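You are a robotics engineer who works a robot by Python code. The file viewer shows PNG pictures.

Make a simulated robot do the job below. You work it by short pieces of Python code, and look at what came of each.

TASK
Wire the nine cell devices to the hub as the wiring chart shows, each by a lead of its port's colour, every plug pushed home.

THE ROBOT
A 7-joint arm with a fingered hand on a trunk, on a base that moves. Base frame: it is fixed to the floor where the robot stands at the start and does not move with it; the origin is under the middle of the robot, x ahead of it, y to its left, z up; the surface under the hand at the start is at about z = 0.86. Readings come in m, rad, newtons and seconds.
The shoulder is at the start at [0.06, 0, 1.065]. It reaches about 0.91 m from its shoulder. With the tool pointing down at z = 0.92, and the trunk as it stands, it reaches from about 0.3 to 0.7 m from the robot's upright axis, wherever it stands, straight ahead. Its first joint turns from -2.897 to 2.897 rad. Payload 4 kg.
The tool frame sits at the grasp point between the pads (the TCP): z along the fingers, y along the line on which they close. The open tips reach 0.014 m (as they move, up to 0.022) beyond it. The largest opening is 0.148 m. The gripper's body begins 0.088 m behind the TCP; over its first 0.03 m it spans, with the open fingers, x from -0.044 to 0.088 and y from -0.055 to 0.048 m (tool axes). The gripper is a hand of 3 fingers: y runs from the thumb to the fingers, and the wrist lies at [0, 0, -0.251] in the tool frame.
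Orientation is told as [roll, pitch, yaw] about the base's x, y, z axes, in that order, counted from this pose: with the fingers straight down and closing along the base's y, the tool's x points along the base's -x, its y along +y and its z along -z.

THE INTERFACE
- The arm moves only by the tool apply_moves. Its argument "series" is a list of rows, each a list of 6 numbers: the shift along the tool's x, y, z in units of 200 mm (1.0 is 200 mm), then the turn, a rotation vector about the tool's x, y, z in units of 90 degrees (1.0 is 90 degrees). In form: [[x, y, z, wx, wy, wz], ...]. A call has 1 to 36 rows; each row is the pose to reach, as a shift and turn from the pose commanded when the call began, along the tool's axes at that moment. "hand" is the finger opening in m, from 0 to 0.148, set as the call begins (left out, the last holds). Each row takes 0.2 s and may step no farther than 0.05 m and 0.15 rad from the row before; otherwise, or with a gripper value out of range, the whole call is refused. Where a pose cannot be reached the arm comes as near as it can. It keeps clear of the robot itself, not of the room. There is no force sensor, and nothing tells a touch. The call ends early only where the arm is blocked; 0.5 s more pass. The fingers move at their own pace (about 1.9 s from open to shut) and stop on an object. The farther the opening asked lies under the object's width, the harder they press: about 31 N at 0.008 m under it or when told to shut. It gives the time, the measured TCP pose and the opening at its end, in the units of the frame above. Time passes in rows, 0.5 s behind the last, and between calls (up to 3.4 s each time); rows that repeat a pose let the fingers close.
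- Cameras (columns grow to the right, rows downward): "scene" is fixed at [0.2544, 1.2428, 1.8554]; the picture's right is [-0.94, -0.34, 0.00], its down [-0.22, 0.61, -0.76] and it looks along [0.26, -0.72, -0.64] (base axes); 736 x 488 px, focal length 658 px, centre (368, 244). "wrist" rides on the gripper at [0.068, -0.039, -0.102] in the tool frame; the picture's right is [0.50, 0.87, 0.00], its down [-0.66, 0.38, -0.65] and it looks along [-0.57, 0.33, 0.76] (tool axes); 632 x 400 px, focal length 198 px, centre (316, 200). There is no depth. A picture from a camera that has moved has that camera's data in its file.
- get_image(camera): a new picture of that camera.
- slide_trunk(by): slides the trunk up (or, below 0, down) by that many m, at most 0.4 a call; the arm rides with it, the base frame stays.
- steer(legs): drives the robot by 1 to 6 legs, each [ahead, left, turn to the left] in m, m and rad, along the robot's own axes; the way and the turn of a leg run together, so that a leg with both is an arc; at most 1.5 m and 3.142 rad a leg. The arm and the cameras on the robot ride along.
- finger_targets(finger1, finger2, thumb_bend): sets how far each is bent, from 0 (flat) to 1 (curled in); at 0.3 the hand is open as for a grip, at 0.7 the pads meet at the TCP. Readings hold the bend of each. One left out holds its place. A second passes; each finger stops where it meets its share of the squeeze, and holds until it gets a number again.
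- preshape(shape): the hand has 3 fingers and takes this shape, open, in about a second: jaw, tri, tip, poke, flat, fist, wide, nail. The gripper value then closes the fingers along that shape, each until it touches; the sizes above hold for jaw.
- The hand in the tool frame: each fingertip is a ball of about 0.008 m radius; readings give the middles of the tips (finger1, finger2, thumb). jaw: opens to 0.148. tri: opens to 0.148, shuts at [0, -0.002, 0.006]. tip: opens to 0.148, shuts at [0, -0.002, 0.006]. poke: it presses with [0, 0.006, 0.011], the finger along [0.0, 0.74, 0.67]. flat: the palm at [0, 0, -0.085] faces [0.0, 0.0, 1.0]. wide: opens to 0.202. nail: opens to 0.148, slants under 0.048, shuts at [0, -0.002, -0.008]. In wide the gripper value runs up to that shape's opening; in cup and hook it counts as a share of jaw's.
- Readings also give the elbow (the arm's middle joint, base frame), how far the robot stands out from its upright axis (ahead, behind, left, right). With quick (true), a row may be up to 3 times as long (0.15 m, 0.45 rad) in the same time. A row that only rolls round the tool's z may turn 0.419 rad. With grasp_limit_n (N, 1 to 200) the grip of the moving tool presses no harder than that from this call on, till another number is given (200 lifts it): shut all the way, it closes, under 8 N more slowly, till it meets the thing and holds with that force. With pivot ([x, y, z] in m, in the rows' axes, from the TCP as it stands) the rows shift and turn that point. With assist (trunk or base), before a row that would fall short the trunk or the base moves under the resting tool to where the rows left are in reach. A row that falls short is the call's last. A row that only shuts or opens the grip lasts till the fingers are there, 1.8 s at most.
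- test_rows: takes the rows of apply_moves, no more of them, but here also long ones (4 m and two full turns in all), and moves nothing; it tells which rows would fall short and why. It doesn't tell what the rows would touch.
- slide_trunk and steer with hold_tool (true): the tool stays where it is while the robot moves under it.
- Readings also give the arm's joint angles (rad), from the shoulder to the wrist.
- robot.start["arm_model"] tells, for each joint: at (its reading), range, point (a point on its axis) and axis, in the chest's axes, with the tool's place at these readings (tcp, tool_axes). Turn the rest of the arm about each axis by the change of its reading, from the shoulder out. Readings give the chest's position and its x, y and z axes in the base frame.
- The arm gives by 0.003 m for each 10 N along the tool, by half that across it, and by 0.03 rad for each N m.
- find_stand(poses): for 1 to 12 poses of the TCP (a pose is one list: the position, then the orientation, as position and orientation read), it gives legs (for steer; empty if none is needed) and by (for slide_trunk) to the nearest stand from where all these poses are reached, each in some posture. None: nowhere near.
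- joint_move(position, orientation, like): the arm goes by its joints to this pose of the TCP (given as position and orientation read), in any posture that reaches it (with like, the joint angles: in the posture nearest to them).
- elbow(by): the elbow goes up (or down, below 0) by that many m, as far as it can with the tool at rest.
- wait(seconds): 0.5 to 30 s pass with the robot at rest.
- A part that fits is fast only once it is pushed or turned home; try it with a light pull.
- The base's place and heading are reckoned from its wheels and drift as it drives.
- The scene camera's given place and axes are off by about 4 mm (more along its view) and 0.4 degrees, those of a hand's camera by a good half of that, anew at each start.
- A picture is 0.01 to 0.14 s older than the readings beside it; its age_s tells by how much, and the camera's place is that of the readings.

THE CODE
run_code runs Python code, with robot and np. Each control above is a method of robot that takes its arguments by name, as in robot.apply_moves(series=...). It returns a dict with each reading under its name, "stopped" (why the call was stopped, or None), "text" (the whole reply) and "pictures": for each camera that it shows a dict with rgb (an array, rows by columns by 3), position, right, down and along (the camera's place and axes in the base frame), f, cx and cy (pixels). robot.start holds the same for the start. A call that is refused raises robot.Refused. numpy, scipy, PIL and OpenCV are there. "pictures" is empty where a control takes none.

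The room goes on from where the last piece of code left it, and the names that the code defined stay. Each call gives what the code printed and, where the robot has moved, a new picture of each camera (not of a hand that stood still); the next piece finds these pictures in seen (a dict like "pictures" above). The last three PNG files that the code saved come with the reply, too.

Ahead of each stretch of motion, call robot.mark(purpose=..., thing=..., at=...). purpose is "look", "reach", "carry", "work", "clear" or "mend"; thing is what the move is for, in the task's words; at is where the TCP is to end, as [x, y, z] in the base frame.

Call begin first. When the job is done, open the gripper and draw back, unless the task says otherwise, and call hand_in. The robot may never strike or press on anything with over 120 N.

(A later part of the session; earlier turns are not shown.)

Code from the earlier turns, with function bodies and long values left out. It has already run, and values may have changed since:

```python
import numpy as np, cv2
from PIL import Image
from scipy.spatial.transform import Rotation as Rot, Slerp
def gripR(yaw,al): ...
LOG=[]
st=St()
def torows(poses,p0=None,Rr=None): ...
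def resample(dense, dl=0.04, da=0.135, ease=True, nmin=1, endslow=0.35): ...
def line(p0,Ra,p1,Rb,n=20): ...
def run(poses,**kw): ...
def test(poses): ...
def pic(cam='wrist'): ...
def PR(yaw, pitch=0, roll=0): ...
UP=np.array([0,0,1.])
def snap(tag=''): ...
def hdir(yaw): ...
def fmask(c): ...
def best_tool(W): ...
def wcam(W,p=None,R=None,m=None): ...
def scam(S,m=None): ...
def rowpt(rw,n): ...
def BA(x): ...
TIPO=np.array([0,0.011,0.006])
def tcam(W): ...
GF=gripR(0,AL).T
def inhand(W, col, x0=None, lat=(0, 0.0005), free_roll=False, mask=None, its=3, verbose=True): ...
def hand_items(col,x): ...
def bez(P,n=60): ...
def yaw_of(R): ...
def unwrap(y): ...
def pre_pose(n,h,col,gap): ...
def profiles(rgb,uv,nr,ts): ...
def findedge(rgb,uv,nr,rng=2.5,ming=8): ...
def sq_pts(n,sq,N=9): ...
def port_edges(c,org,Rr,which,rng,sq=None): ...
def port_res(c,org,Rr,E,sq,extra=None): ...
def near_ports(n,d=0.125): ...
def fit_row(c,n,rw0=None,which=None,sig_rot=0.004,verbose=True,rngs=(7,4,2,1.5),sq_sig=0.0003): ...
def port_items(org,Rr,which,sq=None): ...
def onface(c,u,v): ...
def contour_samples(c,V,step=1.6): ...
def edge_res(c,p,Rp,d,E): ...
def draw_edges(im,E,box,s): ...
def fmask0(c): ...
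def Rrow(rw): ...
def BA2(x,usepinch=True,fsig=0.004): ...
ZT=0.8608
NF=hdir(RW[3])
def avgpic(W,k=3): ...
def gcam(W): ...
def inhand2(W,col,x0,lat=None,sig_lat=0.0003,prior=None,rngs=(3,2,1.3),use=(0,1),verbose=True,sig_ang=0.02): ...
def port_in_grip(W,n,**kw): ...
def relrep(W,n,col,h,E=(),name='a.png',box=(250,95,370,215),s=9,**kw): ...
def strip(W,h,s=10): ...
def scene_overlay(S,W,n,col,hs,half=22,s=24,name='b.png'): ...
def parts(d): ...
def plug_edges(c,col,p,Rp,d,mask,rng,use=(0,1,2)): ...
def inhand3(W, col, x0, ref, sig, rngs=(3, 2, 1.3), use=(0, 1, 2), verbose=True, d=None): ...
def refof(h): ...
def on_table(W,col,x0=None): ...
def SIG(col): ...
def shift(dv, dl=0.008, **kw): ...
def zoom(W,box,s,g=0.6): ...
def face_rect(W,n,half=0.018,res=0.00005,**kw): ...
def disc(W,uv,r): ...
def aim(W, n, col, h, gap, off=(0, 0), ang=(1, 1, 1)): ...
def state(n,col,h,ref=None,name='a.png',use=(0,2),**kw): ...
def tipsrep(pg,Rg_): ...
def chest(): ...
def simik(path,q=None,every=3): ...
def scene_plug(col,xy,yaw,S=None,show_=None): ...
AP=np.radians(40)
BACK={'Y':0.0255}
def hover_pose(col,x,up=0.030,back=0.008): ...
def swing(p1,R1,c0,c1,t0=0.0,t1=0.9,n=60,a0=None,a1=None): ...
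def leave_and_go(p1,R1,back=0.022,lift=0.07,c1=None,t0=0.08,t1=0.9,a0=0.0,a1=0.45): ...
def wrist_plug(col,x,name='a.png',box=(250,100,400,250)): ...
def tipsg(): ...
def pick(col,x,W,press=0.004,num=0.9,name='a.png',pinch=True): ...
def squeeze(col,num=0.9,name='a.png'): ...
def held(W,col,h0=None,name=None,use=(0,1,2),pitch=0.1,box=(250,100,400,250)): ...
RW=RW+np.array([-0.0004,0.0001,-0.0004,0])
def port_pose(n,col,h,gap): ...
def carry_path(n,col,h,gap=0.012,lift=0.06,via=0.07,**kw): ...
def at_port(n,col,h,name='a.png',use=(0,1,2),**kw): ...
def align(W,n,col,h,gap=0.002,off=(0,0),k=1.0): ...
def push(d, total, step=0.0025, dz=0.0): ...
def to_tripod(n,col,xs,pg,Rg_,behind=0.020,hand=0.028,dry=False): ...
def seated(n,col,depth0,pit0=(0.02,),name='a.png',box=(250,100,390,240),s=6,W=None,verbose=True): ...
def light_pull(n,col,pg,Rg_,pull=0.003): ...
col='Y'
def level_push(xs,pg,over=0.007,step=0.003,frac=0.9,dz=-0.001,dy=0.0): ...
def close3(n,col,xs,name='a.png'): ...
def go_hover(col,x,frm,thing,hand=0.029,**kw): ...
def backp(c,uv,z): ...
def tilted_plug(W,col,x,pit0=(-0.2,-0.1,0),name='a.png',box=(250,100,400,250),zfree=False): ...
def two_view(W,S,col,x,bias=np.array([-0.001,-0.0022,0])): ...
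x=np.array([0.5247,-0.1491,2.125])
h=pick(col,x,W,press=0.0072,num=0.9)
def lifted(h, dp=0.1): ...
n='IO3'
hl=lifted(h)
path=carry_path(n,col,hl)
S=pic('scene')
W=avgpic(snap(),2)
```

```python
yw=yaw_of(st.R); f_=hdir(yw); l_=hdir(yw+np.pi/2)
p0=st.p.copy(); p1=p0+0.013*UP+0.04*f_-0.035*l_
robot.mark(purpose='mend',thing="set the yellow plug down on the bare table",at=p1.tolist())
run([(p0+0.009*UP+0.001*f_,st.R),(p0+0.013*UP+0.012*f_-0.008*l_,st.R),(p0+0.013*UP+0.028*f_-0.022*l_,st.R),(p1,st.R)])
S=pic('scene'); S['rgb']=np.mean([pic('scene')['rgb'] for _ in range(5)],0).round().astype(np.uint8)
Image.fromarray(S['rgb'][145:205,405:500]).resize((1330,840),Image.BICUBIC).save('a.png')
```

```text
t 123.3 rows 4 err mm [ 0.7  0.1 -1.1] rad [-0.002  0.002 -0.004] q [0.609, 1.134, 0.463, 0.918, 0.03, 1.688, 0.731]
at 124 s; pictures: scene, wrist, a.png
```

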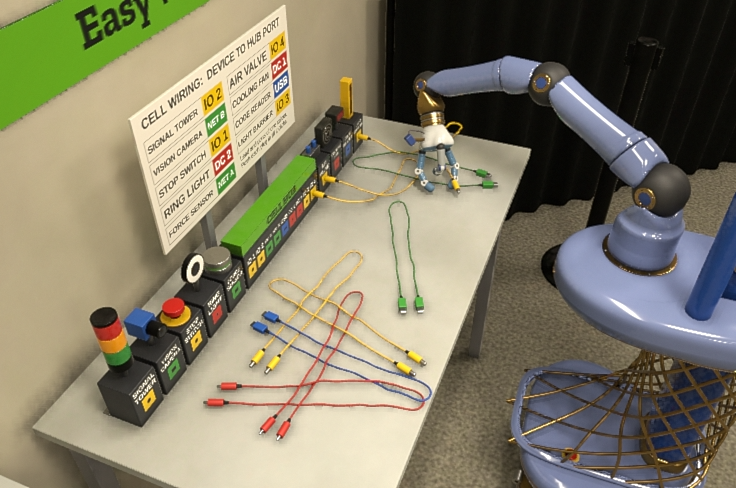

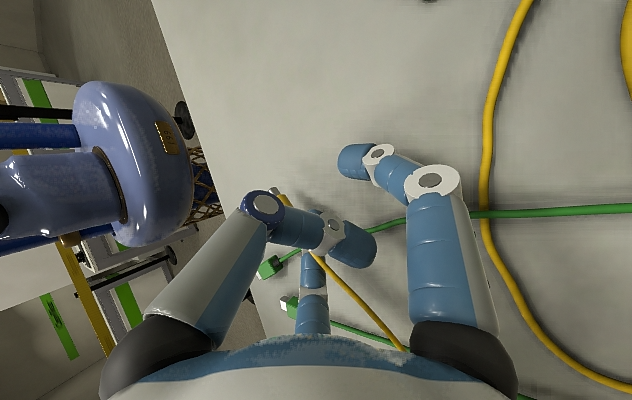

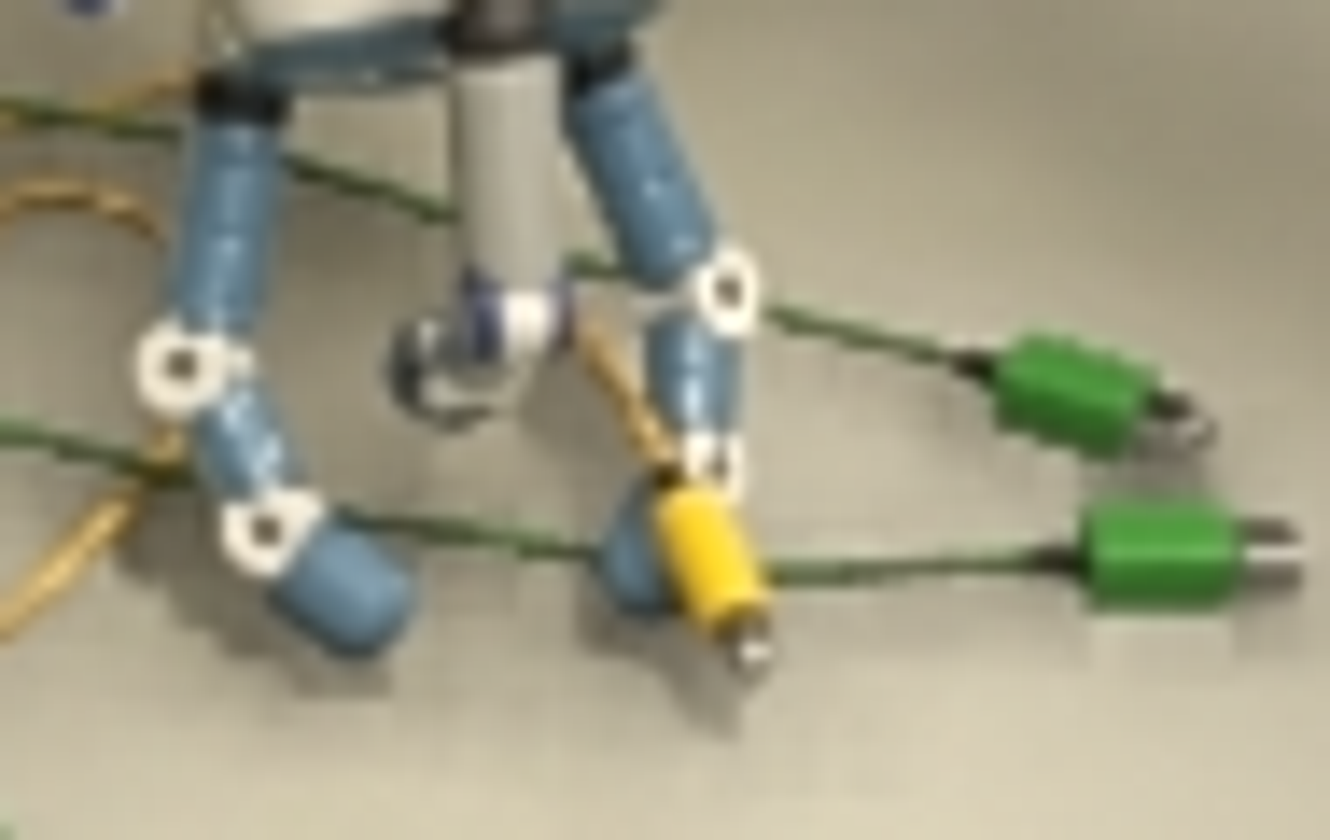

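```python
st.last=robot.finger_targets(finger2=0.38); print((tipsg()*1e3).round(1))
S=pic('scene'); S['rgb']=np.mean([pic('scene')['rgb'] for _ in range(5)],0).round().astype(np.uint8)
Image.fromarray(S['rgb'][145:205,405:500]).resize((1330,840),Image.BICUBIC).save('a.png')
```

```text
[[ -5.4 -22.8 -12.7]
 [-27.1  67.2 -24.9]
 [-44.9   0.3  12.9]]
at 125 s; pictures: scene, wrist, a.png
```

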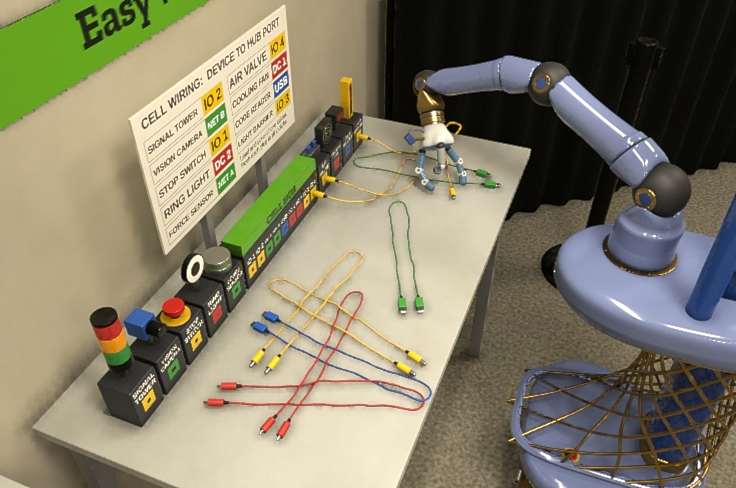

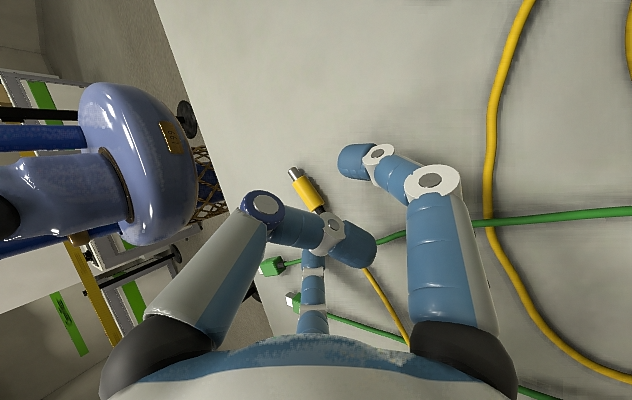

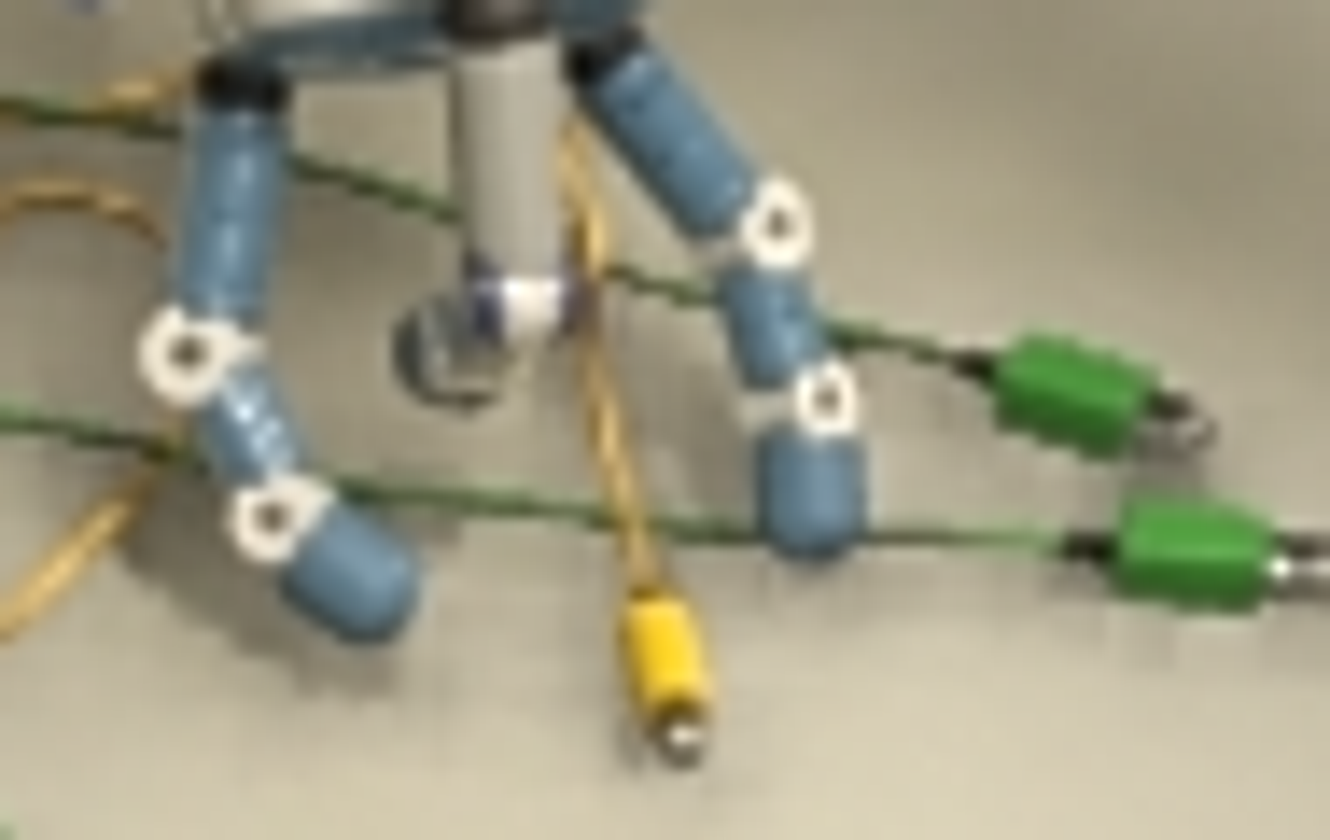

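```python
c=wcam(snap()); P=backp(c,[[299,179],[316,209]],ZT+0.007); x=np.r_[P[0,:2],np.arctan2(*(P[0]-P[1])[[1,0]])]; print(x)
x,W=wrist_plug(col,x,name='b.png')
ph,Rh=hover_pose(col,x,up=0.022,back=0.004)
robot.mark(purpose='mend',thing="grip the yellow plug anew",at=ph.tolist())
run([(st.p+0.008*UP,st.R)]+resample(line(st.p+0.008*UP,st.R,ph,Rh),dl=0.016,da=0.1))
st.last=robot.finger_targets(finger1=0.615,finger2=0.615); print((tipsg()*1e3).round(1))
x,W=wrist_plug(col,x)
```

```text
vs cmd: cam [-1.   1.2  2.4] [-0.0124  0.0156 -0.0057] read [1.2 2.5 2. ] [-0.0076  0.0082 -0.0026] fk [0.9 1.7 2.9] [-0.0089  0.0106 -0.0037]
[ 0.51295783 -0.1039567   1.83017292]
vs cmd: cam [-1.   1.2  2.4] [-0.0124  0.0156 -0.0057] read [1.2 2.5 2. ] [-0.0076  0.0082 -0.0026] fk [0.9 1.7 2.9] [-0.0089  0.0106 -0.0037]
wrist plug [ 0.5125 -0.1051  1.9749] 0.128 edges [ 0.5125 -0.1049  1.952 ] 77 0.32
t 126.6 rows 5 err mm [2.2 0.5 3.5] rad [-0.014  0.001  0.002] q [0.716, 0.998, 0.452, 1.147, 0.101, 1.55, 0.791] 
[[ -5.4 -22.8 -12.7]
 [-17.2  37.  -23.8]
 [-44.9   0.3  12.9]]
vs cmd: cam [-0.3 -0.5  0.6] [-0.0003 -0.003  -0.0014] read [ 1.4 -0.1 -0.9] [-0.0008 -0.0036 -0.0001] fk [1.4 0.7 0.9] [-0.0006 -0.0013 -0.0019]
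wrist plug [ 0.5102 -0.108   1.9285] 0.126 edges [ 0.5101 -0.1077  1.9335] 88 0.31
at 128 s; pictures: scene, wrist, b.png, a.png
```

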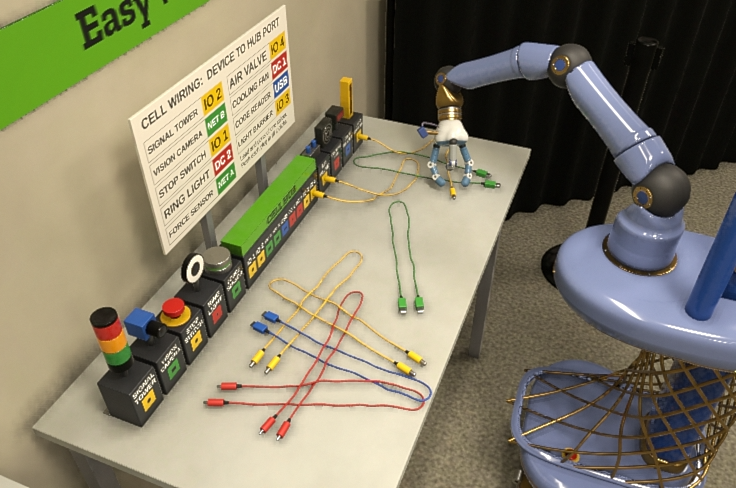

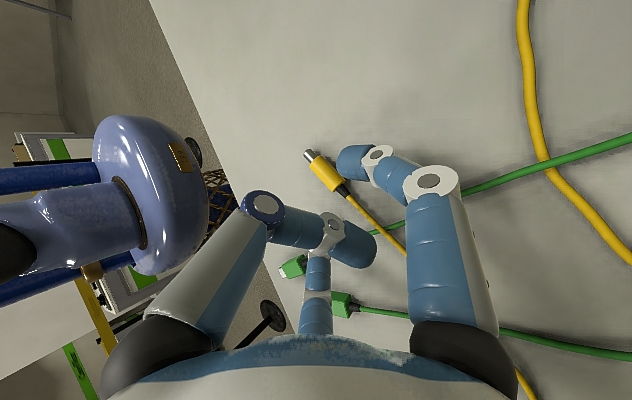

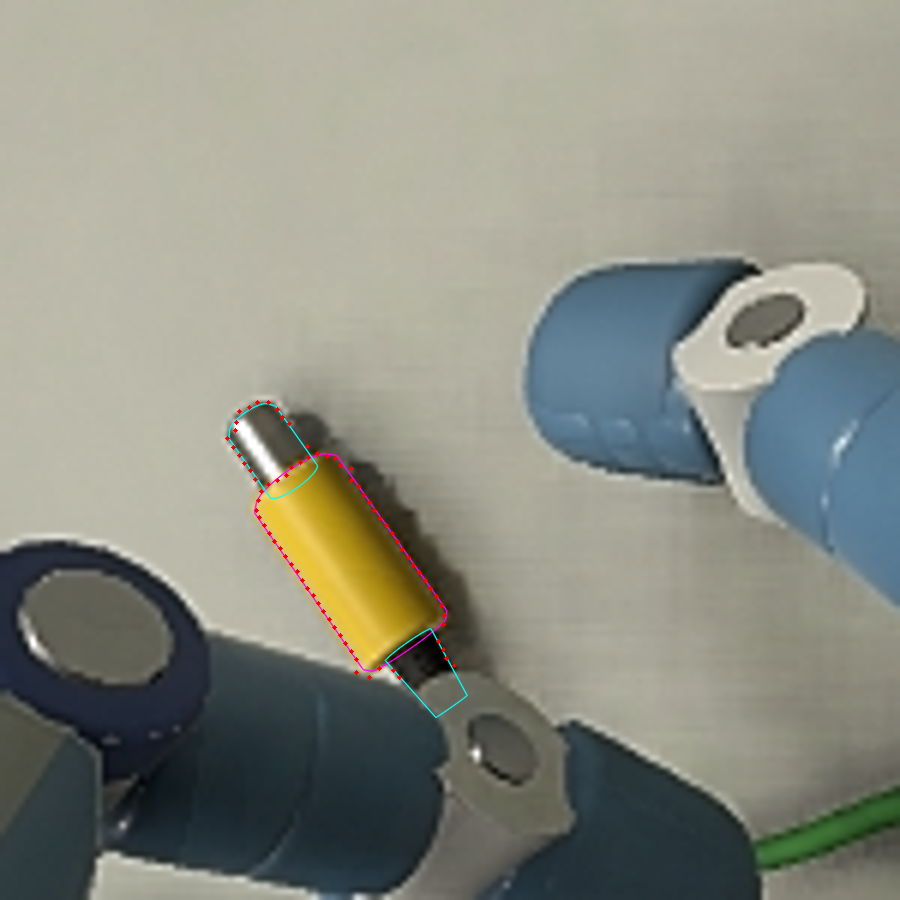

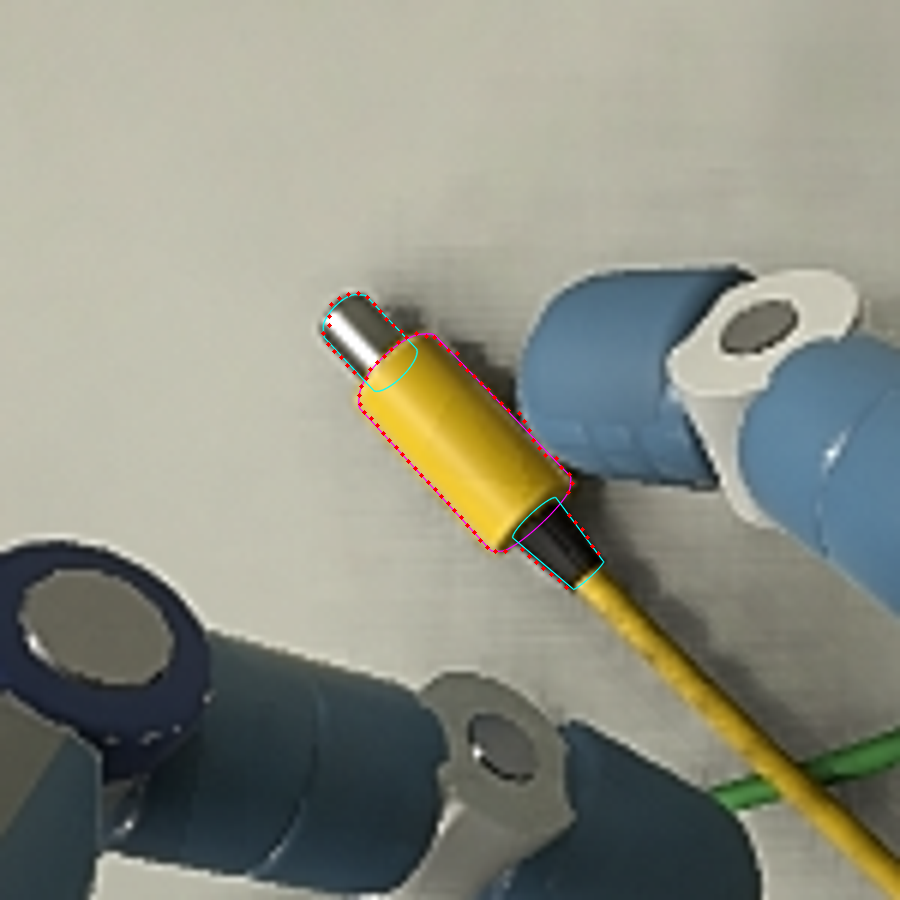

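```python
r=robot.get_image(camera='wrist'); print([k for k in r.keys()]); print(r['text']); print(st.last['text'])
```

```text
['stopped', 'text', 'taken', 'pictures']
taken
t: 127.9
position: [0.5234, -0.1281, 0.9016]
orientation: [-0.696, 0.003, -2.749]
width: 0.0367
shape: fingers
bend: [0.61, 0.49, 0.99]
fingertips: [[0.0228, 0.0121, 0.0067], [-0.037, 0.0282, 0.0082], [-0.0003, 0.0275, -0.0378]]
joint angles: [0.724, 1.004, 0.456, 1.152, 0.106, 1.545, 0.784]
elbow: [0.2954, -0.1882, 1.2197]
trunk travel left (down, up): [-0.5, 0.09]
robot x, y, heading: [0.003, 0.0004, -0.002]
stands out: [0.642, 0.285, 0.33, 0.337]
chest position: [0.0007, 0.0007, 1.0663]
chest axes: [[1.0, 0.0, -0.0001], [0.0, 1.0, 0.0], [0.0001, 0.0, 1.0]]
at 128 s; pictures: none, as the robot has not moved
```

```python
W2=pic('wrist'); Image.fromarray(W2['rgb'][120:320,220:460]).resize((1200,1000),Image.BICUBIC).save('b.png')
```

```text
at 128 s; pictures: b.png
```

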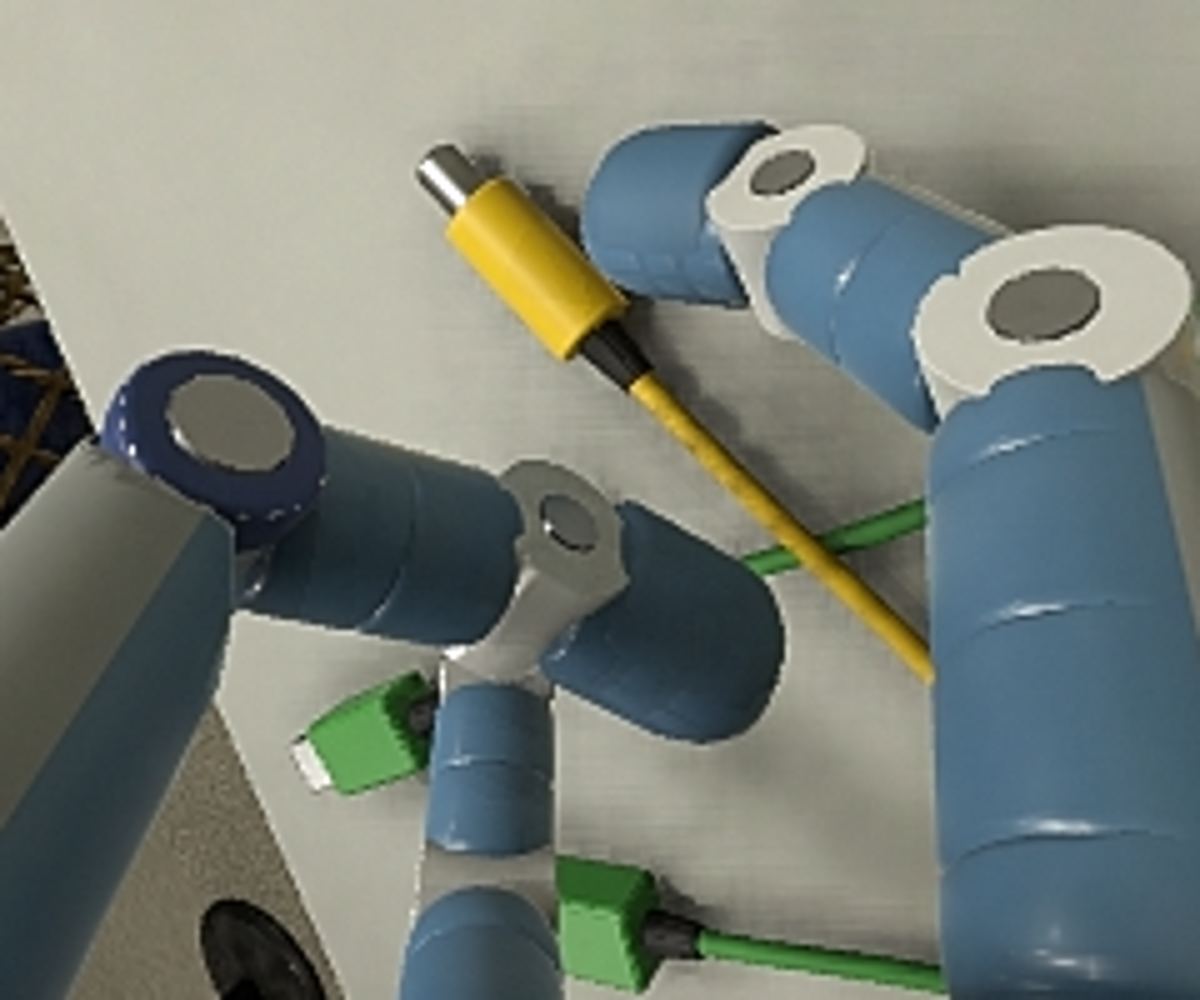

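```python
def szoom(box,s=14,name='a.png',k=5):
    S=pic('scene'); S['rgb']=np.mean([pic('scene')['rgb'] for _ in range(k)],0).round().astype(np.uint8)
    x0,y0,x1,y1=box; Image.fromarray(S['rgb'][y0:y1,x0:x1]).resize(((x1-x0)*s,(y1-y0)*s),Image.BICUBIC).save(name); return S
S=szoom((415,130,515,205),12)
for r in LOG[-4:]: print(r['t'],r['bend'],r['fingertips'])
```

```text
116.4 [0.62, 0.62, 0.62] [[0.019, 0.0105, 0.0058], [-0.0195, 0.011, 0.0062], [-0.0003, -0.0218, 0.006]]
119.1 [0.63, 0.62, 1.0] [[0.0189, 0.0102, 0.0051], [-0.0195, 0.0101, 0.0067], [0.0006, 0.0297, -0.038]]
123.3 [0.6, 0.56, 1.0] [[0.0228, 0.0121, 0.0067], [-0.0303, 0.0137, 0.0066], [-0.0003, 0.0275, -0.0378]]
126.6 [0.6, 0.41, 1.0] [[0.0228, 0.0121, 0.0067], [-0.0439, 0.0496, 0.0063], [-0.0003, 0.0275, -0.0378]]
at 128 s; pictures: a.png
```

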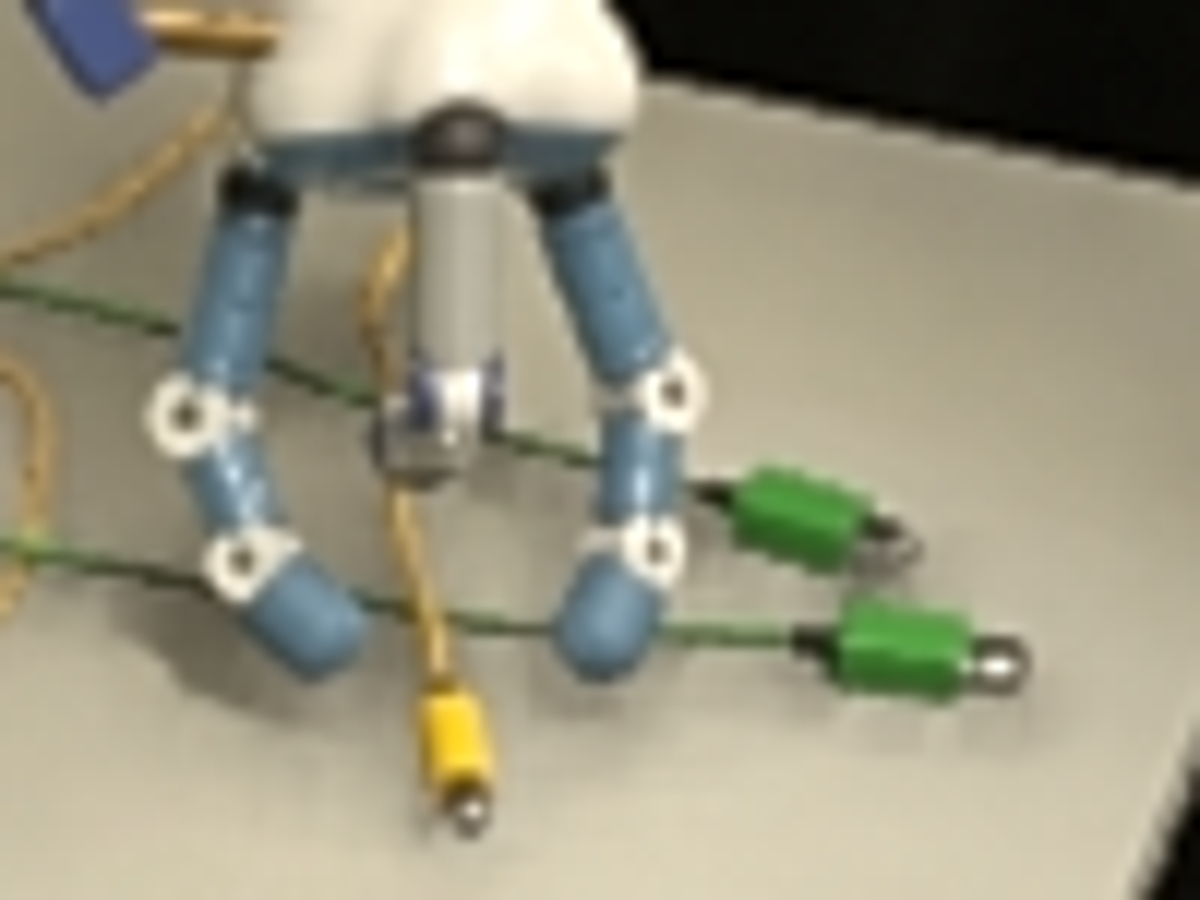

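```python
st.last=robot.finger_targets(finger2=0.615); print((tipsg()*1e3).round(1),st.last['bend'])
x,W=wrist_plug(col,x); S=szoom((415,130,515,205),12,'b.png')
```

```text
[[ -5.4 -22.8 -12.7]
 [ -6.3  20.9 -12.7]
 [-44.9   0.3  12.9]] [0.61, 0.61, 1.0]
vs cmd: cam [-0.3 -0.5  0.6] [-0.0005 -0.0031 -0.0013] read [ 1.4  0.  -0.9] [-0.0008 -0.0036 -0.0001] fk [1.4 0.7 0.9] [-0.0006 -0.0013 -0.0019]
wrist plug [ 0.51   -0.1078  1.9333] 0.126 edges [ 0.51   -0.1076  1.936 ] 88 0.32
at 129 s; pictures: scene, wrist, a.png, b.png
```

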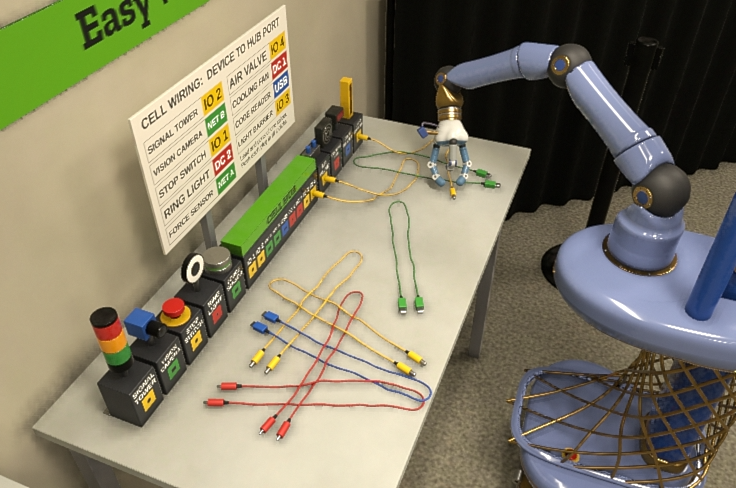

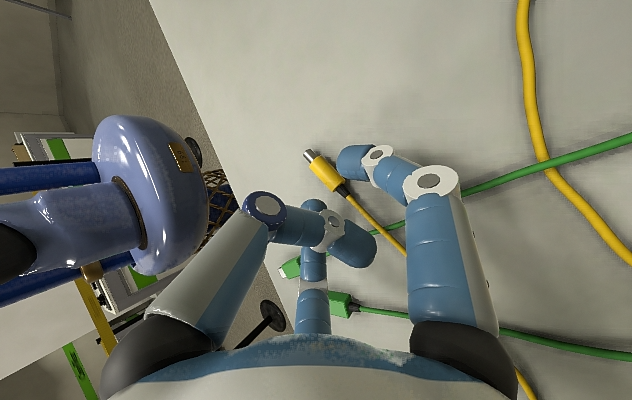

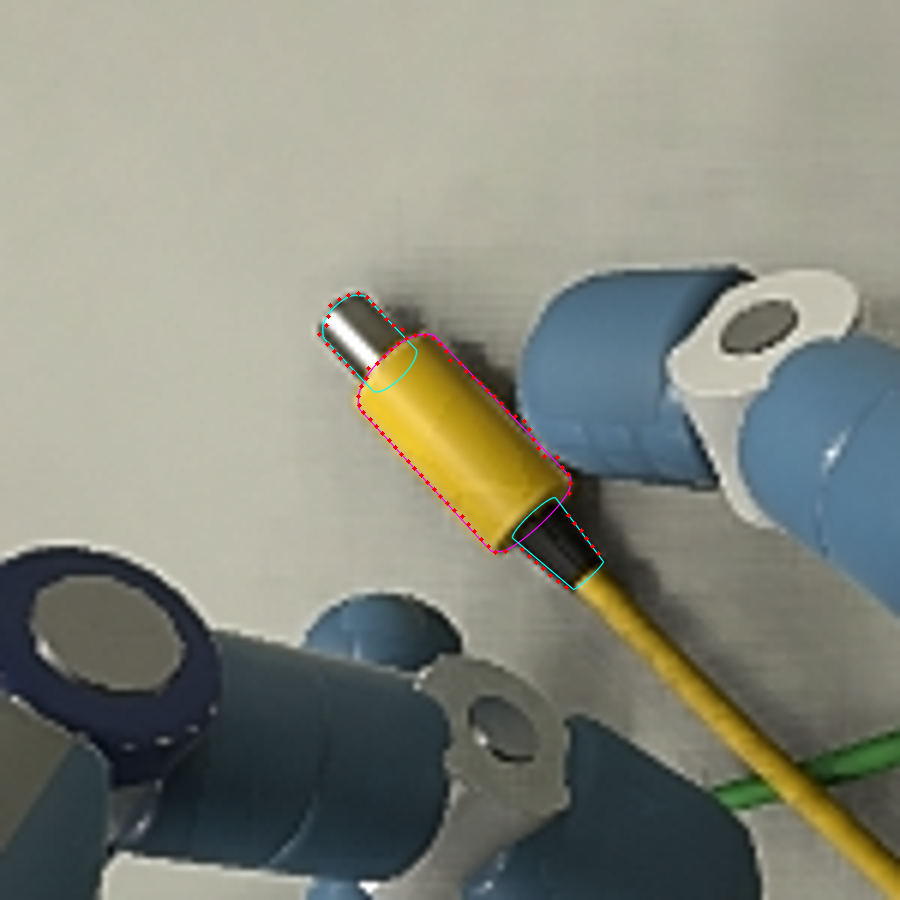

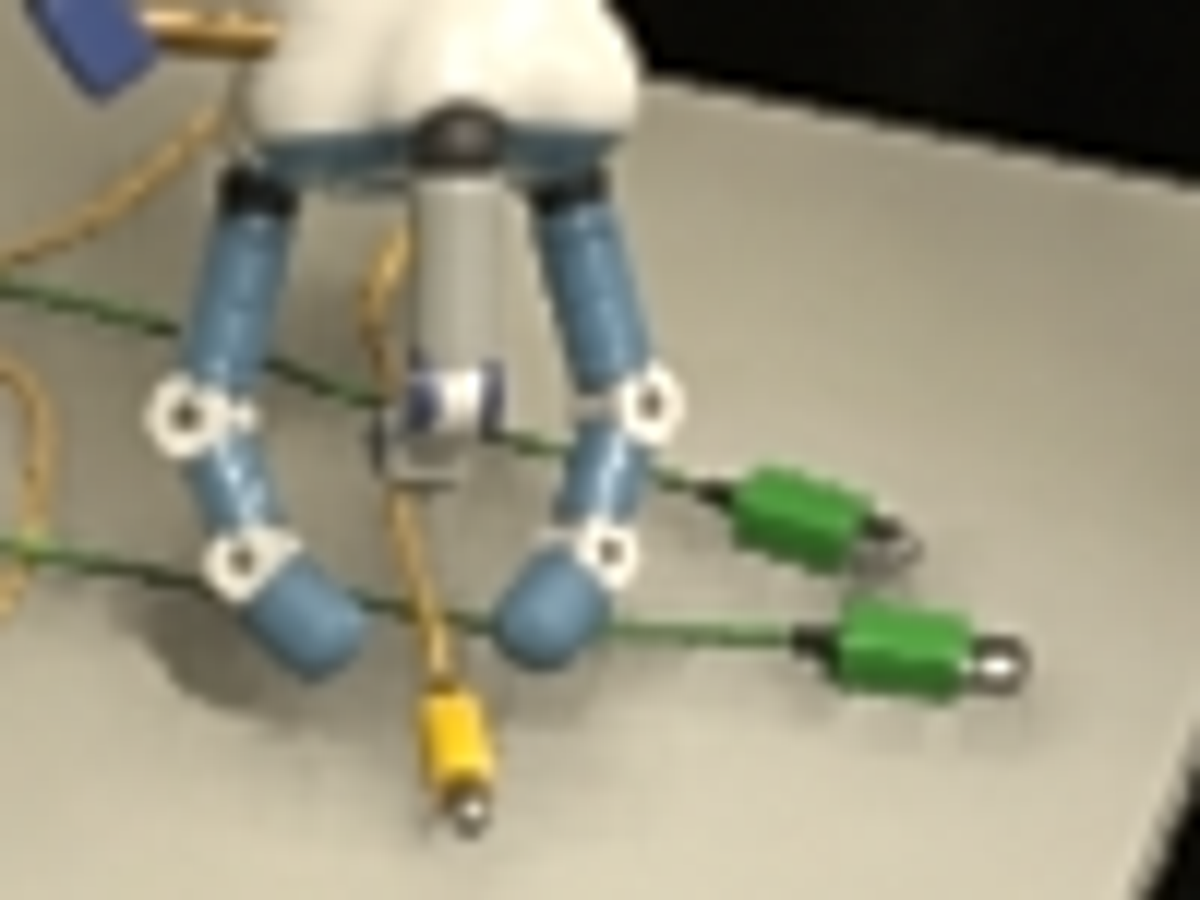

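```python
robot.mark(purpose='mend',thing="grip the yellow plug anew",at=(np.r_[x[:2],ZT+0.005]-BACK[col]*hdir(x[2])-gripR(x[2],AP)@TIPO).tolist())
h=pick(col,x,W,press=0.0052,num=0.9)
n='IO3'; hl=lifted(h); path=carry_path(n,col,hl); print(n,len(path)); test(path); simik(path,every=4)
```

```text
t 130.1 rows 4 err mm [-0.1 -1.3  2.1] rad [-0.001 -0.004 -0.001] q [0.737, 1.016, 0.443, 1.206, 0.113, 1.475, 0.773] 
tips open [[-5.7, -21.1, -10.9], [-5.6, 21.2, -10.7]] [0.62, 0.62, 1.0]
tips shut [[-2.0, -12.0, -5.1], [-1.5, 12.3, -5.9]] [0.69, 0.69, 1.0]
vs cmd: cam [-0.1  0.5 -0.2] [-0.     -0.0021  0.0018] read [ 0.9  0.9 -0.1] [-0.0013 -0.0026 -0.0003] fk [-0.8  0.2 -0.3] [ 0.     -0.0013  0.0014]
tips above table 11.2
in hand mm [22.64  0.05 -6.64] ypr [-0.003  0.031 -0.   ] sd [0.35 0.41 0.66] [0.013 0.023 0.001] n 85 rms 0.28
pinch behind front 24.4 tips above axis 1.9
axis at the pinch above table 9.4
IO3 18
every row is in reach
fingertips at the last pose, as now bent (base frame): [[0.785, 0.07, 0.904], [0.786, 0.094, 0.904], [0.745, 0.083, 0.927]]
0 [0.74 0.99 0.45 1.21 0.13 1.49 0.8 ] 0.0
4 [0.73 0.77 0.44 1.48 0.37 1.12 1.17] 0.0
8 [0.55 0.63 0.38 1.66 0.54 0.69 1.6 ] 0.0
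12 [0.05 0.63 0.03 1.61 0.5  0.42 2.32] 0.0
16 [-0.48  1.04 -0.71  1.09  0.76  0.69  2.92] 0.0
17 [-0.48  1.09 -0.76  1.03  0.81  0.73  2.92] 0.0
at 131 s; pictures: scene, wrist, a.png
```

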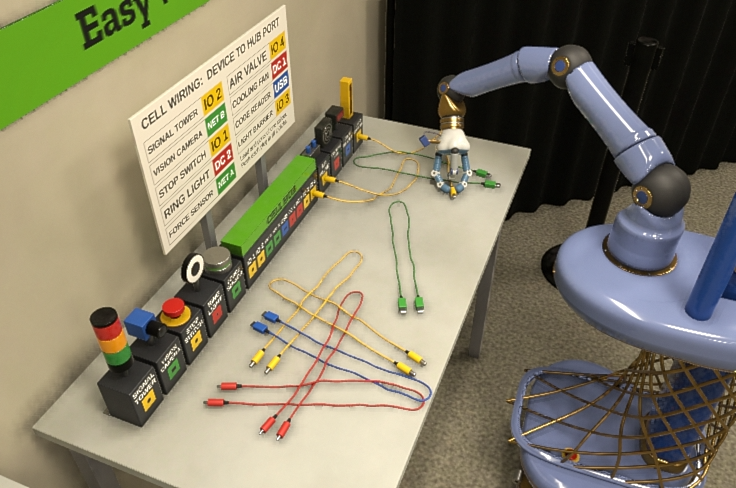

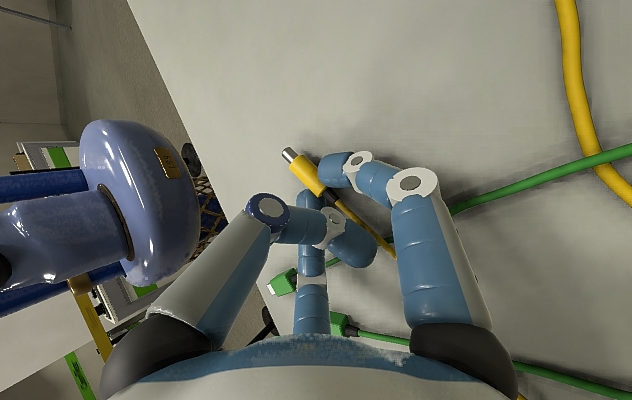

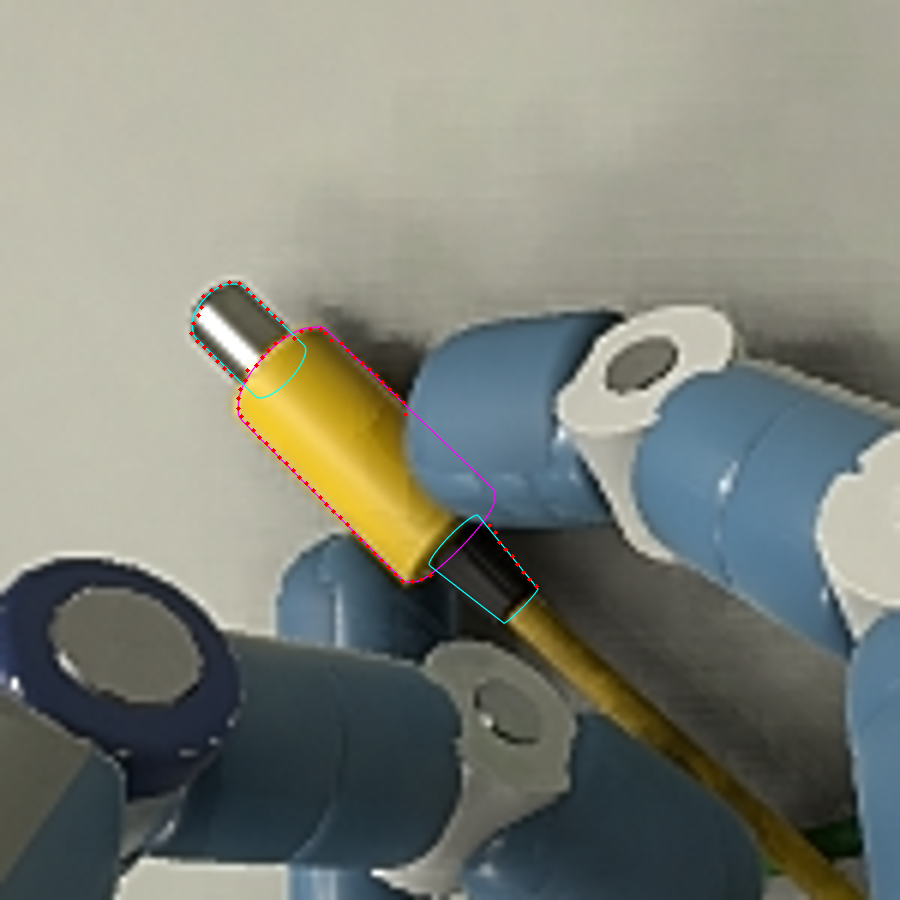

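```python
Wc=pic('wrist'); Wc['read']=st.last; ct=wcam(Wc,np.zeros(3),np.eye(3))
e1=np.array([np.cos(np.pi/6),np.sin(np.pi/6),0]); nn=np.array([np.sin(np.pi/6),-np.cos(np.pi/6),0])
def onplane(uv,off):
    d=(uv[0]-316)/198*ct['right']+(uv[1]-200)/198*ct['down']+ct['along']; t=(off-ct['position']@nn)/(d@nn); return ct['position']+t*d
for off in(0.008,0.010):
  for nm,uv in(('DIP',(357,160.5)),('PIP',(409.5,183))):
    P=onplane(uv,off)-off*nn; print(off,nm,'r,z',round(P@e1*1e3,1),round(P[2]*1e3,1),'grip',(P@GF*1e3).round(1))
print(st.last['fingertips'],(tipsg()*1e3).round(1))
Image.fromarray(Wc['rgb'][120:400,280:560]).resize((1120,1120),Image.BICUBIC).save('a.png')
```

```text
0.008 DIP r,z 31.1 -6.3 grip [-16.1 -26.9  -4.6]
0.008 PIP r,z 47.4 -37.7 grip [-41.9 -41.1  15.1]
0.01 DIP r,z 31.4 -9.5 grip [-18.2 -27.2  -2.1]
0.01 PIP r,z 47.1 -39.8 grip [-43.1 -40.8  16.9]
[[0.012, 0.0047, 0.0028], [-0.0123, 0.0048, 0.0037], [-0.0003, 0.0275, -0.0378]] [[ -2.  -12.   -5.1]
 [ -1.5  12.3  -5.9]
 [-44.9   0.3  12.9]]
at 131 s; pictures: a.png
```

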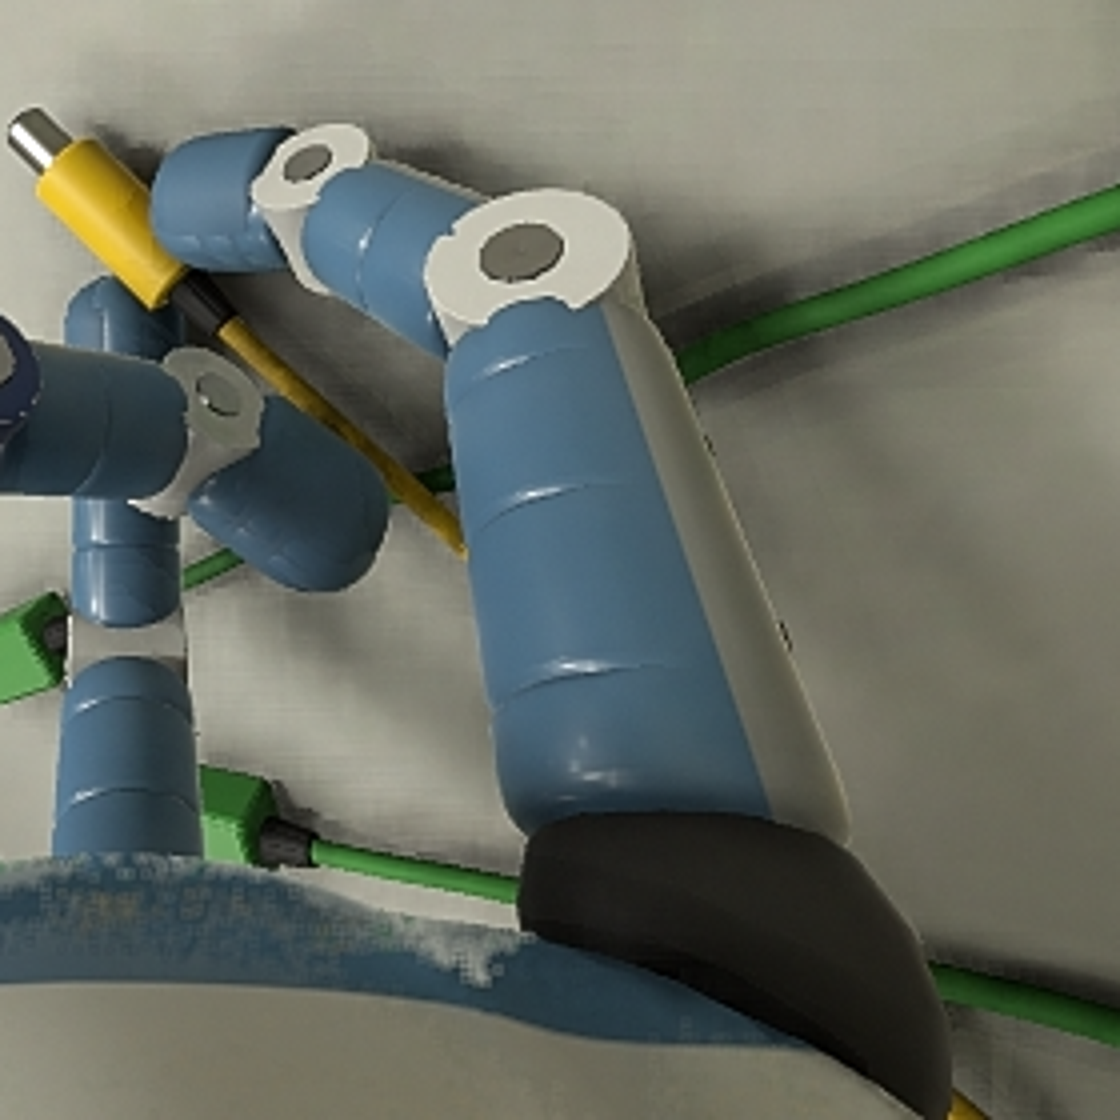

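```python
hl=lifted(h,0.07); path=carry_path(n,col,hl); r=test(path)
if 'every row is in reach' in r['text']:
    robot.mark(purpose='carry',thing='yellow plug to hub port IO 3',at=path[-1][0].tolist())
    run(path); W,h,d,a,xp=at_port(n,col,hl)
```

```text
every row is in reach
fingertips at the last pose, as now bent (base frame): [[0.785, 0.07, 0.904], [0.786, 0.094, 0.904], [0.744, 0.083, 0.926]]
t 135.1 rows 18 err mm [1.5 2.  1.5] rad [-0.002  0.002  0.001] q [-0.457, 1.035, -0.646, 1.077, 0.689, 0.646, 2.964] 
vs cmd: cam [-2.   2.7 -0.2] [-0.0014  0.0038  0.0005] read [1.5 2.  1.5] [-0.0022  0.0022  0.0012] fk [1.3 2.1 3. ] [-0.0005  0.0029  0.0007]
in hand mm [21.94 -0.13 -6.1 ] ypr [-0.002  0.104 -0.   ] sd [0.36 0.44 0.71] [0.014 0.025 0.001] n 87 rms 0.34
pinch behind front 24.1 tips above axis 3.1
port IO3 [0.8346 0.0796 0.9021] rot [-0.0015  0.0006 -0.002 ] sq 0.03002 sd [0.1  0.07 0.17 2.12 2.09 1.26 0.05] n {'USB': 0, 'DC1': 28, 'DC2': 36, 'IO3': 29, 'IO4': 19, 'valve': 0} rms px 0.22
tip vs hole mm (in,left,up) [-13.72   2.47  -0.03] body front [-24.72   2.43  -0.04] yaw,pitch,roll [0.004 0.001 0.   ]
at 135 s; pictures: scene, wrist, a.png
```

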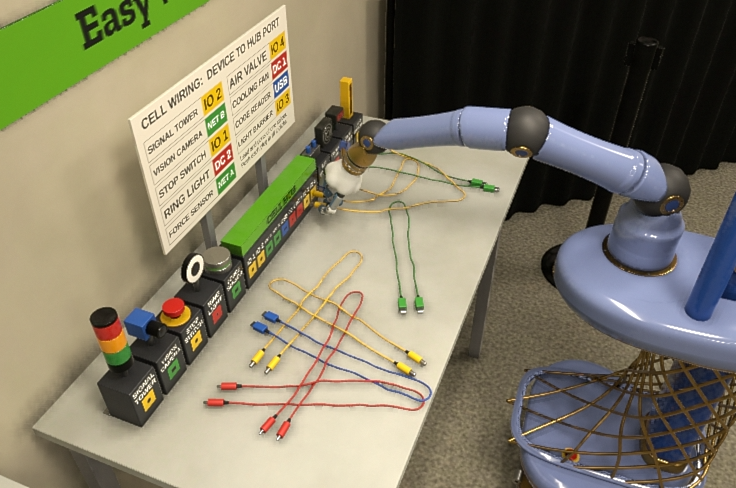

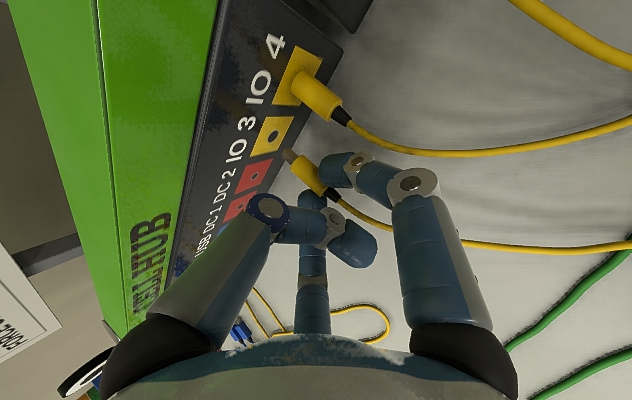

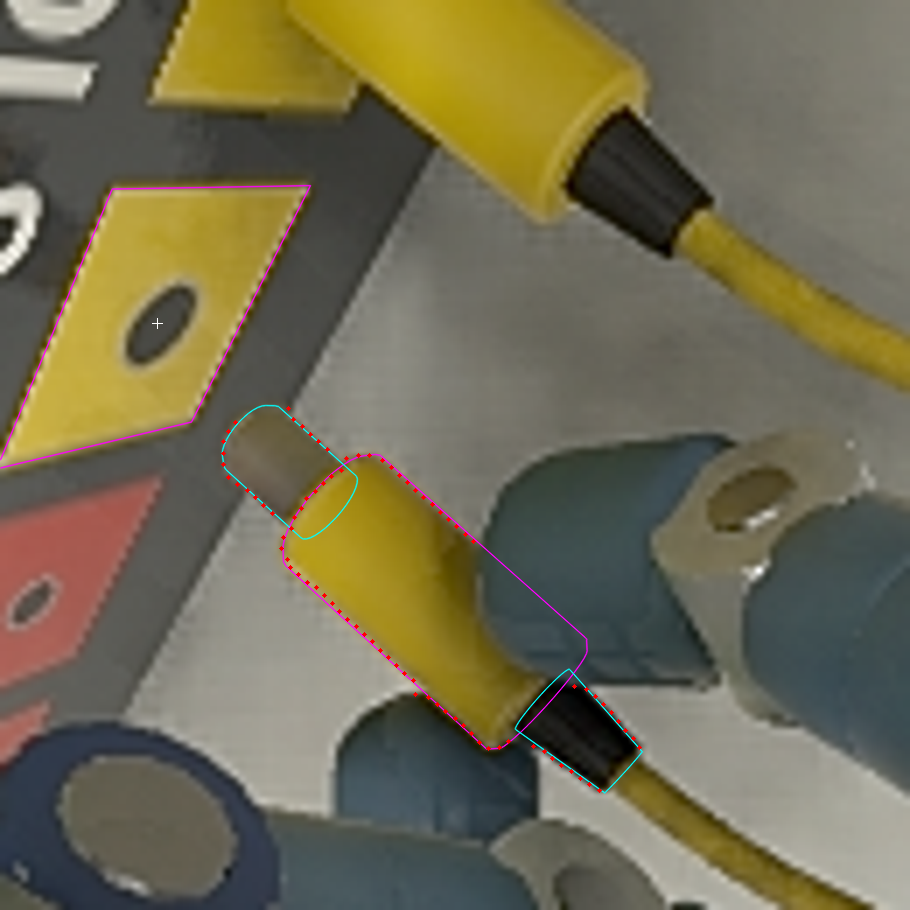

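```python
def align(W,n,col,h,gap=0.002,off=(0,0),k=0.5):
    p1,R1=aim(W,n,col,h,gap,off); pb,Rb=best_tool(W); p1=p1+k*(pb-st.p)
    dv=Rrow(RW).T@(p1-st.p)
    sl=Slerp([0,1],Rot.from_matrix([st.R,R1])); ang=Rot.from_matrix(st.R.T@R1).magnitude()
    path=[(st.p+Rrow(RW)@(dv*[a,b,b]),sl(min(1,0.13*(i+1)/max(ang,1e-6))).as_matrix()) for i,(a,b) in enumerate(((0.45,0.8),(0.85,1),(1,1)))]
    r=robot.test_rows(series=torows(path+[(p1+0.008*NF,R1)]))
    if 'every row is in reach' not in r['text']: print(r['text']); return None
    return run(path)
robot.mark(purpose='work',thing='yellow plug into hub port IO 3',at=aim(W,n,col,h,-0.003)[0].tolist())
if align(W,n,col,h): W,h,d,a,xp=at_port(n,col,h)
```

```text
t 136.2 rows 3 err mm [-0.2  1.6 -0.6] rad [ 0.     0.001 -0.003] q [-0.431, 1.079, -0.656, 0.988, 0.684, 0.684, 2.997] 
vs cmd: cam [ 0.5  1.2 -0. ] [-0.0016  0.002  -0.0028] read [-0.2  1.6 -0.6] [ 0.0002  0.0013 -0.0031] fk [1.7 0.9 1.8] [-0.001   0.0001 -0.0027]
in hand mm [21.93  0.08 -6.35] ypr [ 0.003  0.099 -0.   ] sd [0.37 0.51 0.86] [0.017 0.032 0.001] n 71 rms 0.33
pinch behind front 24.1 tips above axis 3.2
port IO3 [0.8337 0.0799 0.9013] rot [-0.0018  0.0024 -0.0005] sq 0.02998 sd [0.1  0.08 0.2  3.   2.3  1.68 0.05] n {'USB': 0, 'DC1': 0, 'DC2': 22, 'IO3': 32, 'IO4': 23, 'valve': 0} rms px 0.09
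tip vs hole mm (in,left,up) [-1.22  0.15 -0.03] body front [-12.22   0.16  -0.01] yaw,pitch,roll [-0.    -0.001  0.001]
at 136 s; pictures: scene, wrist, a.png
```

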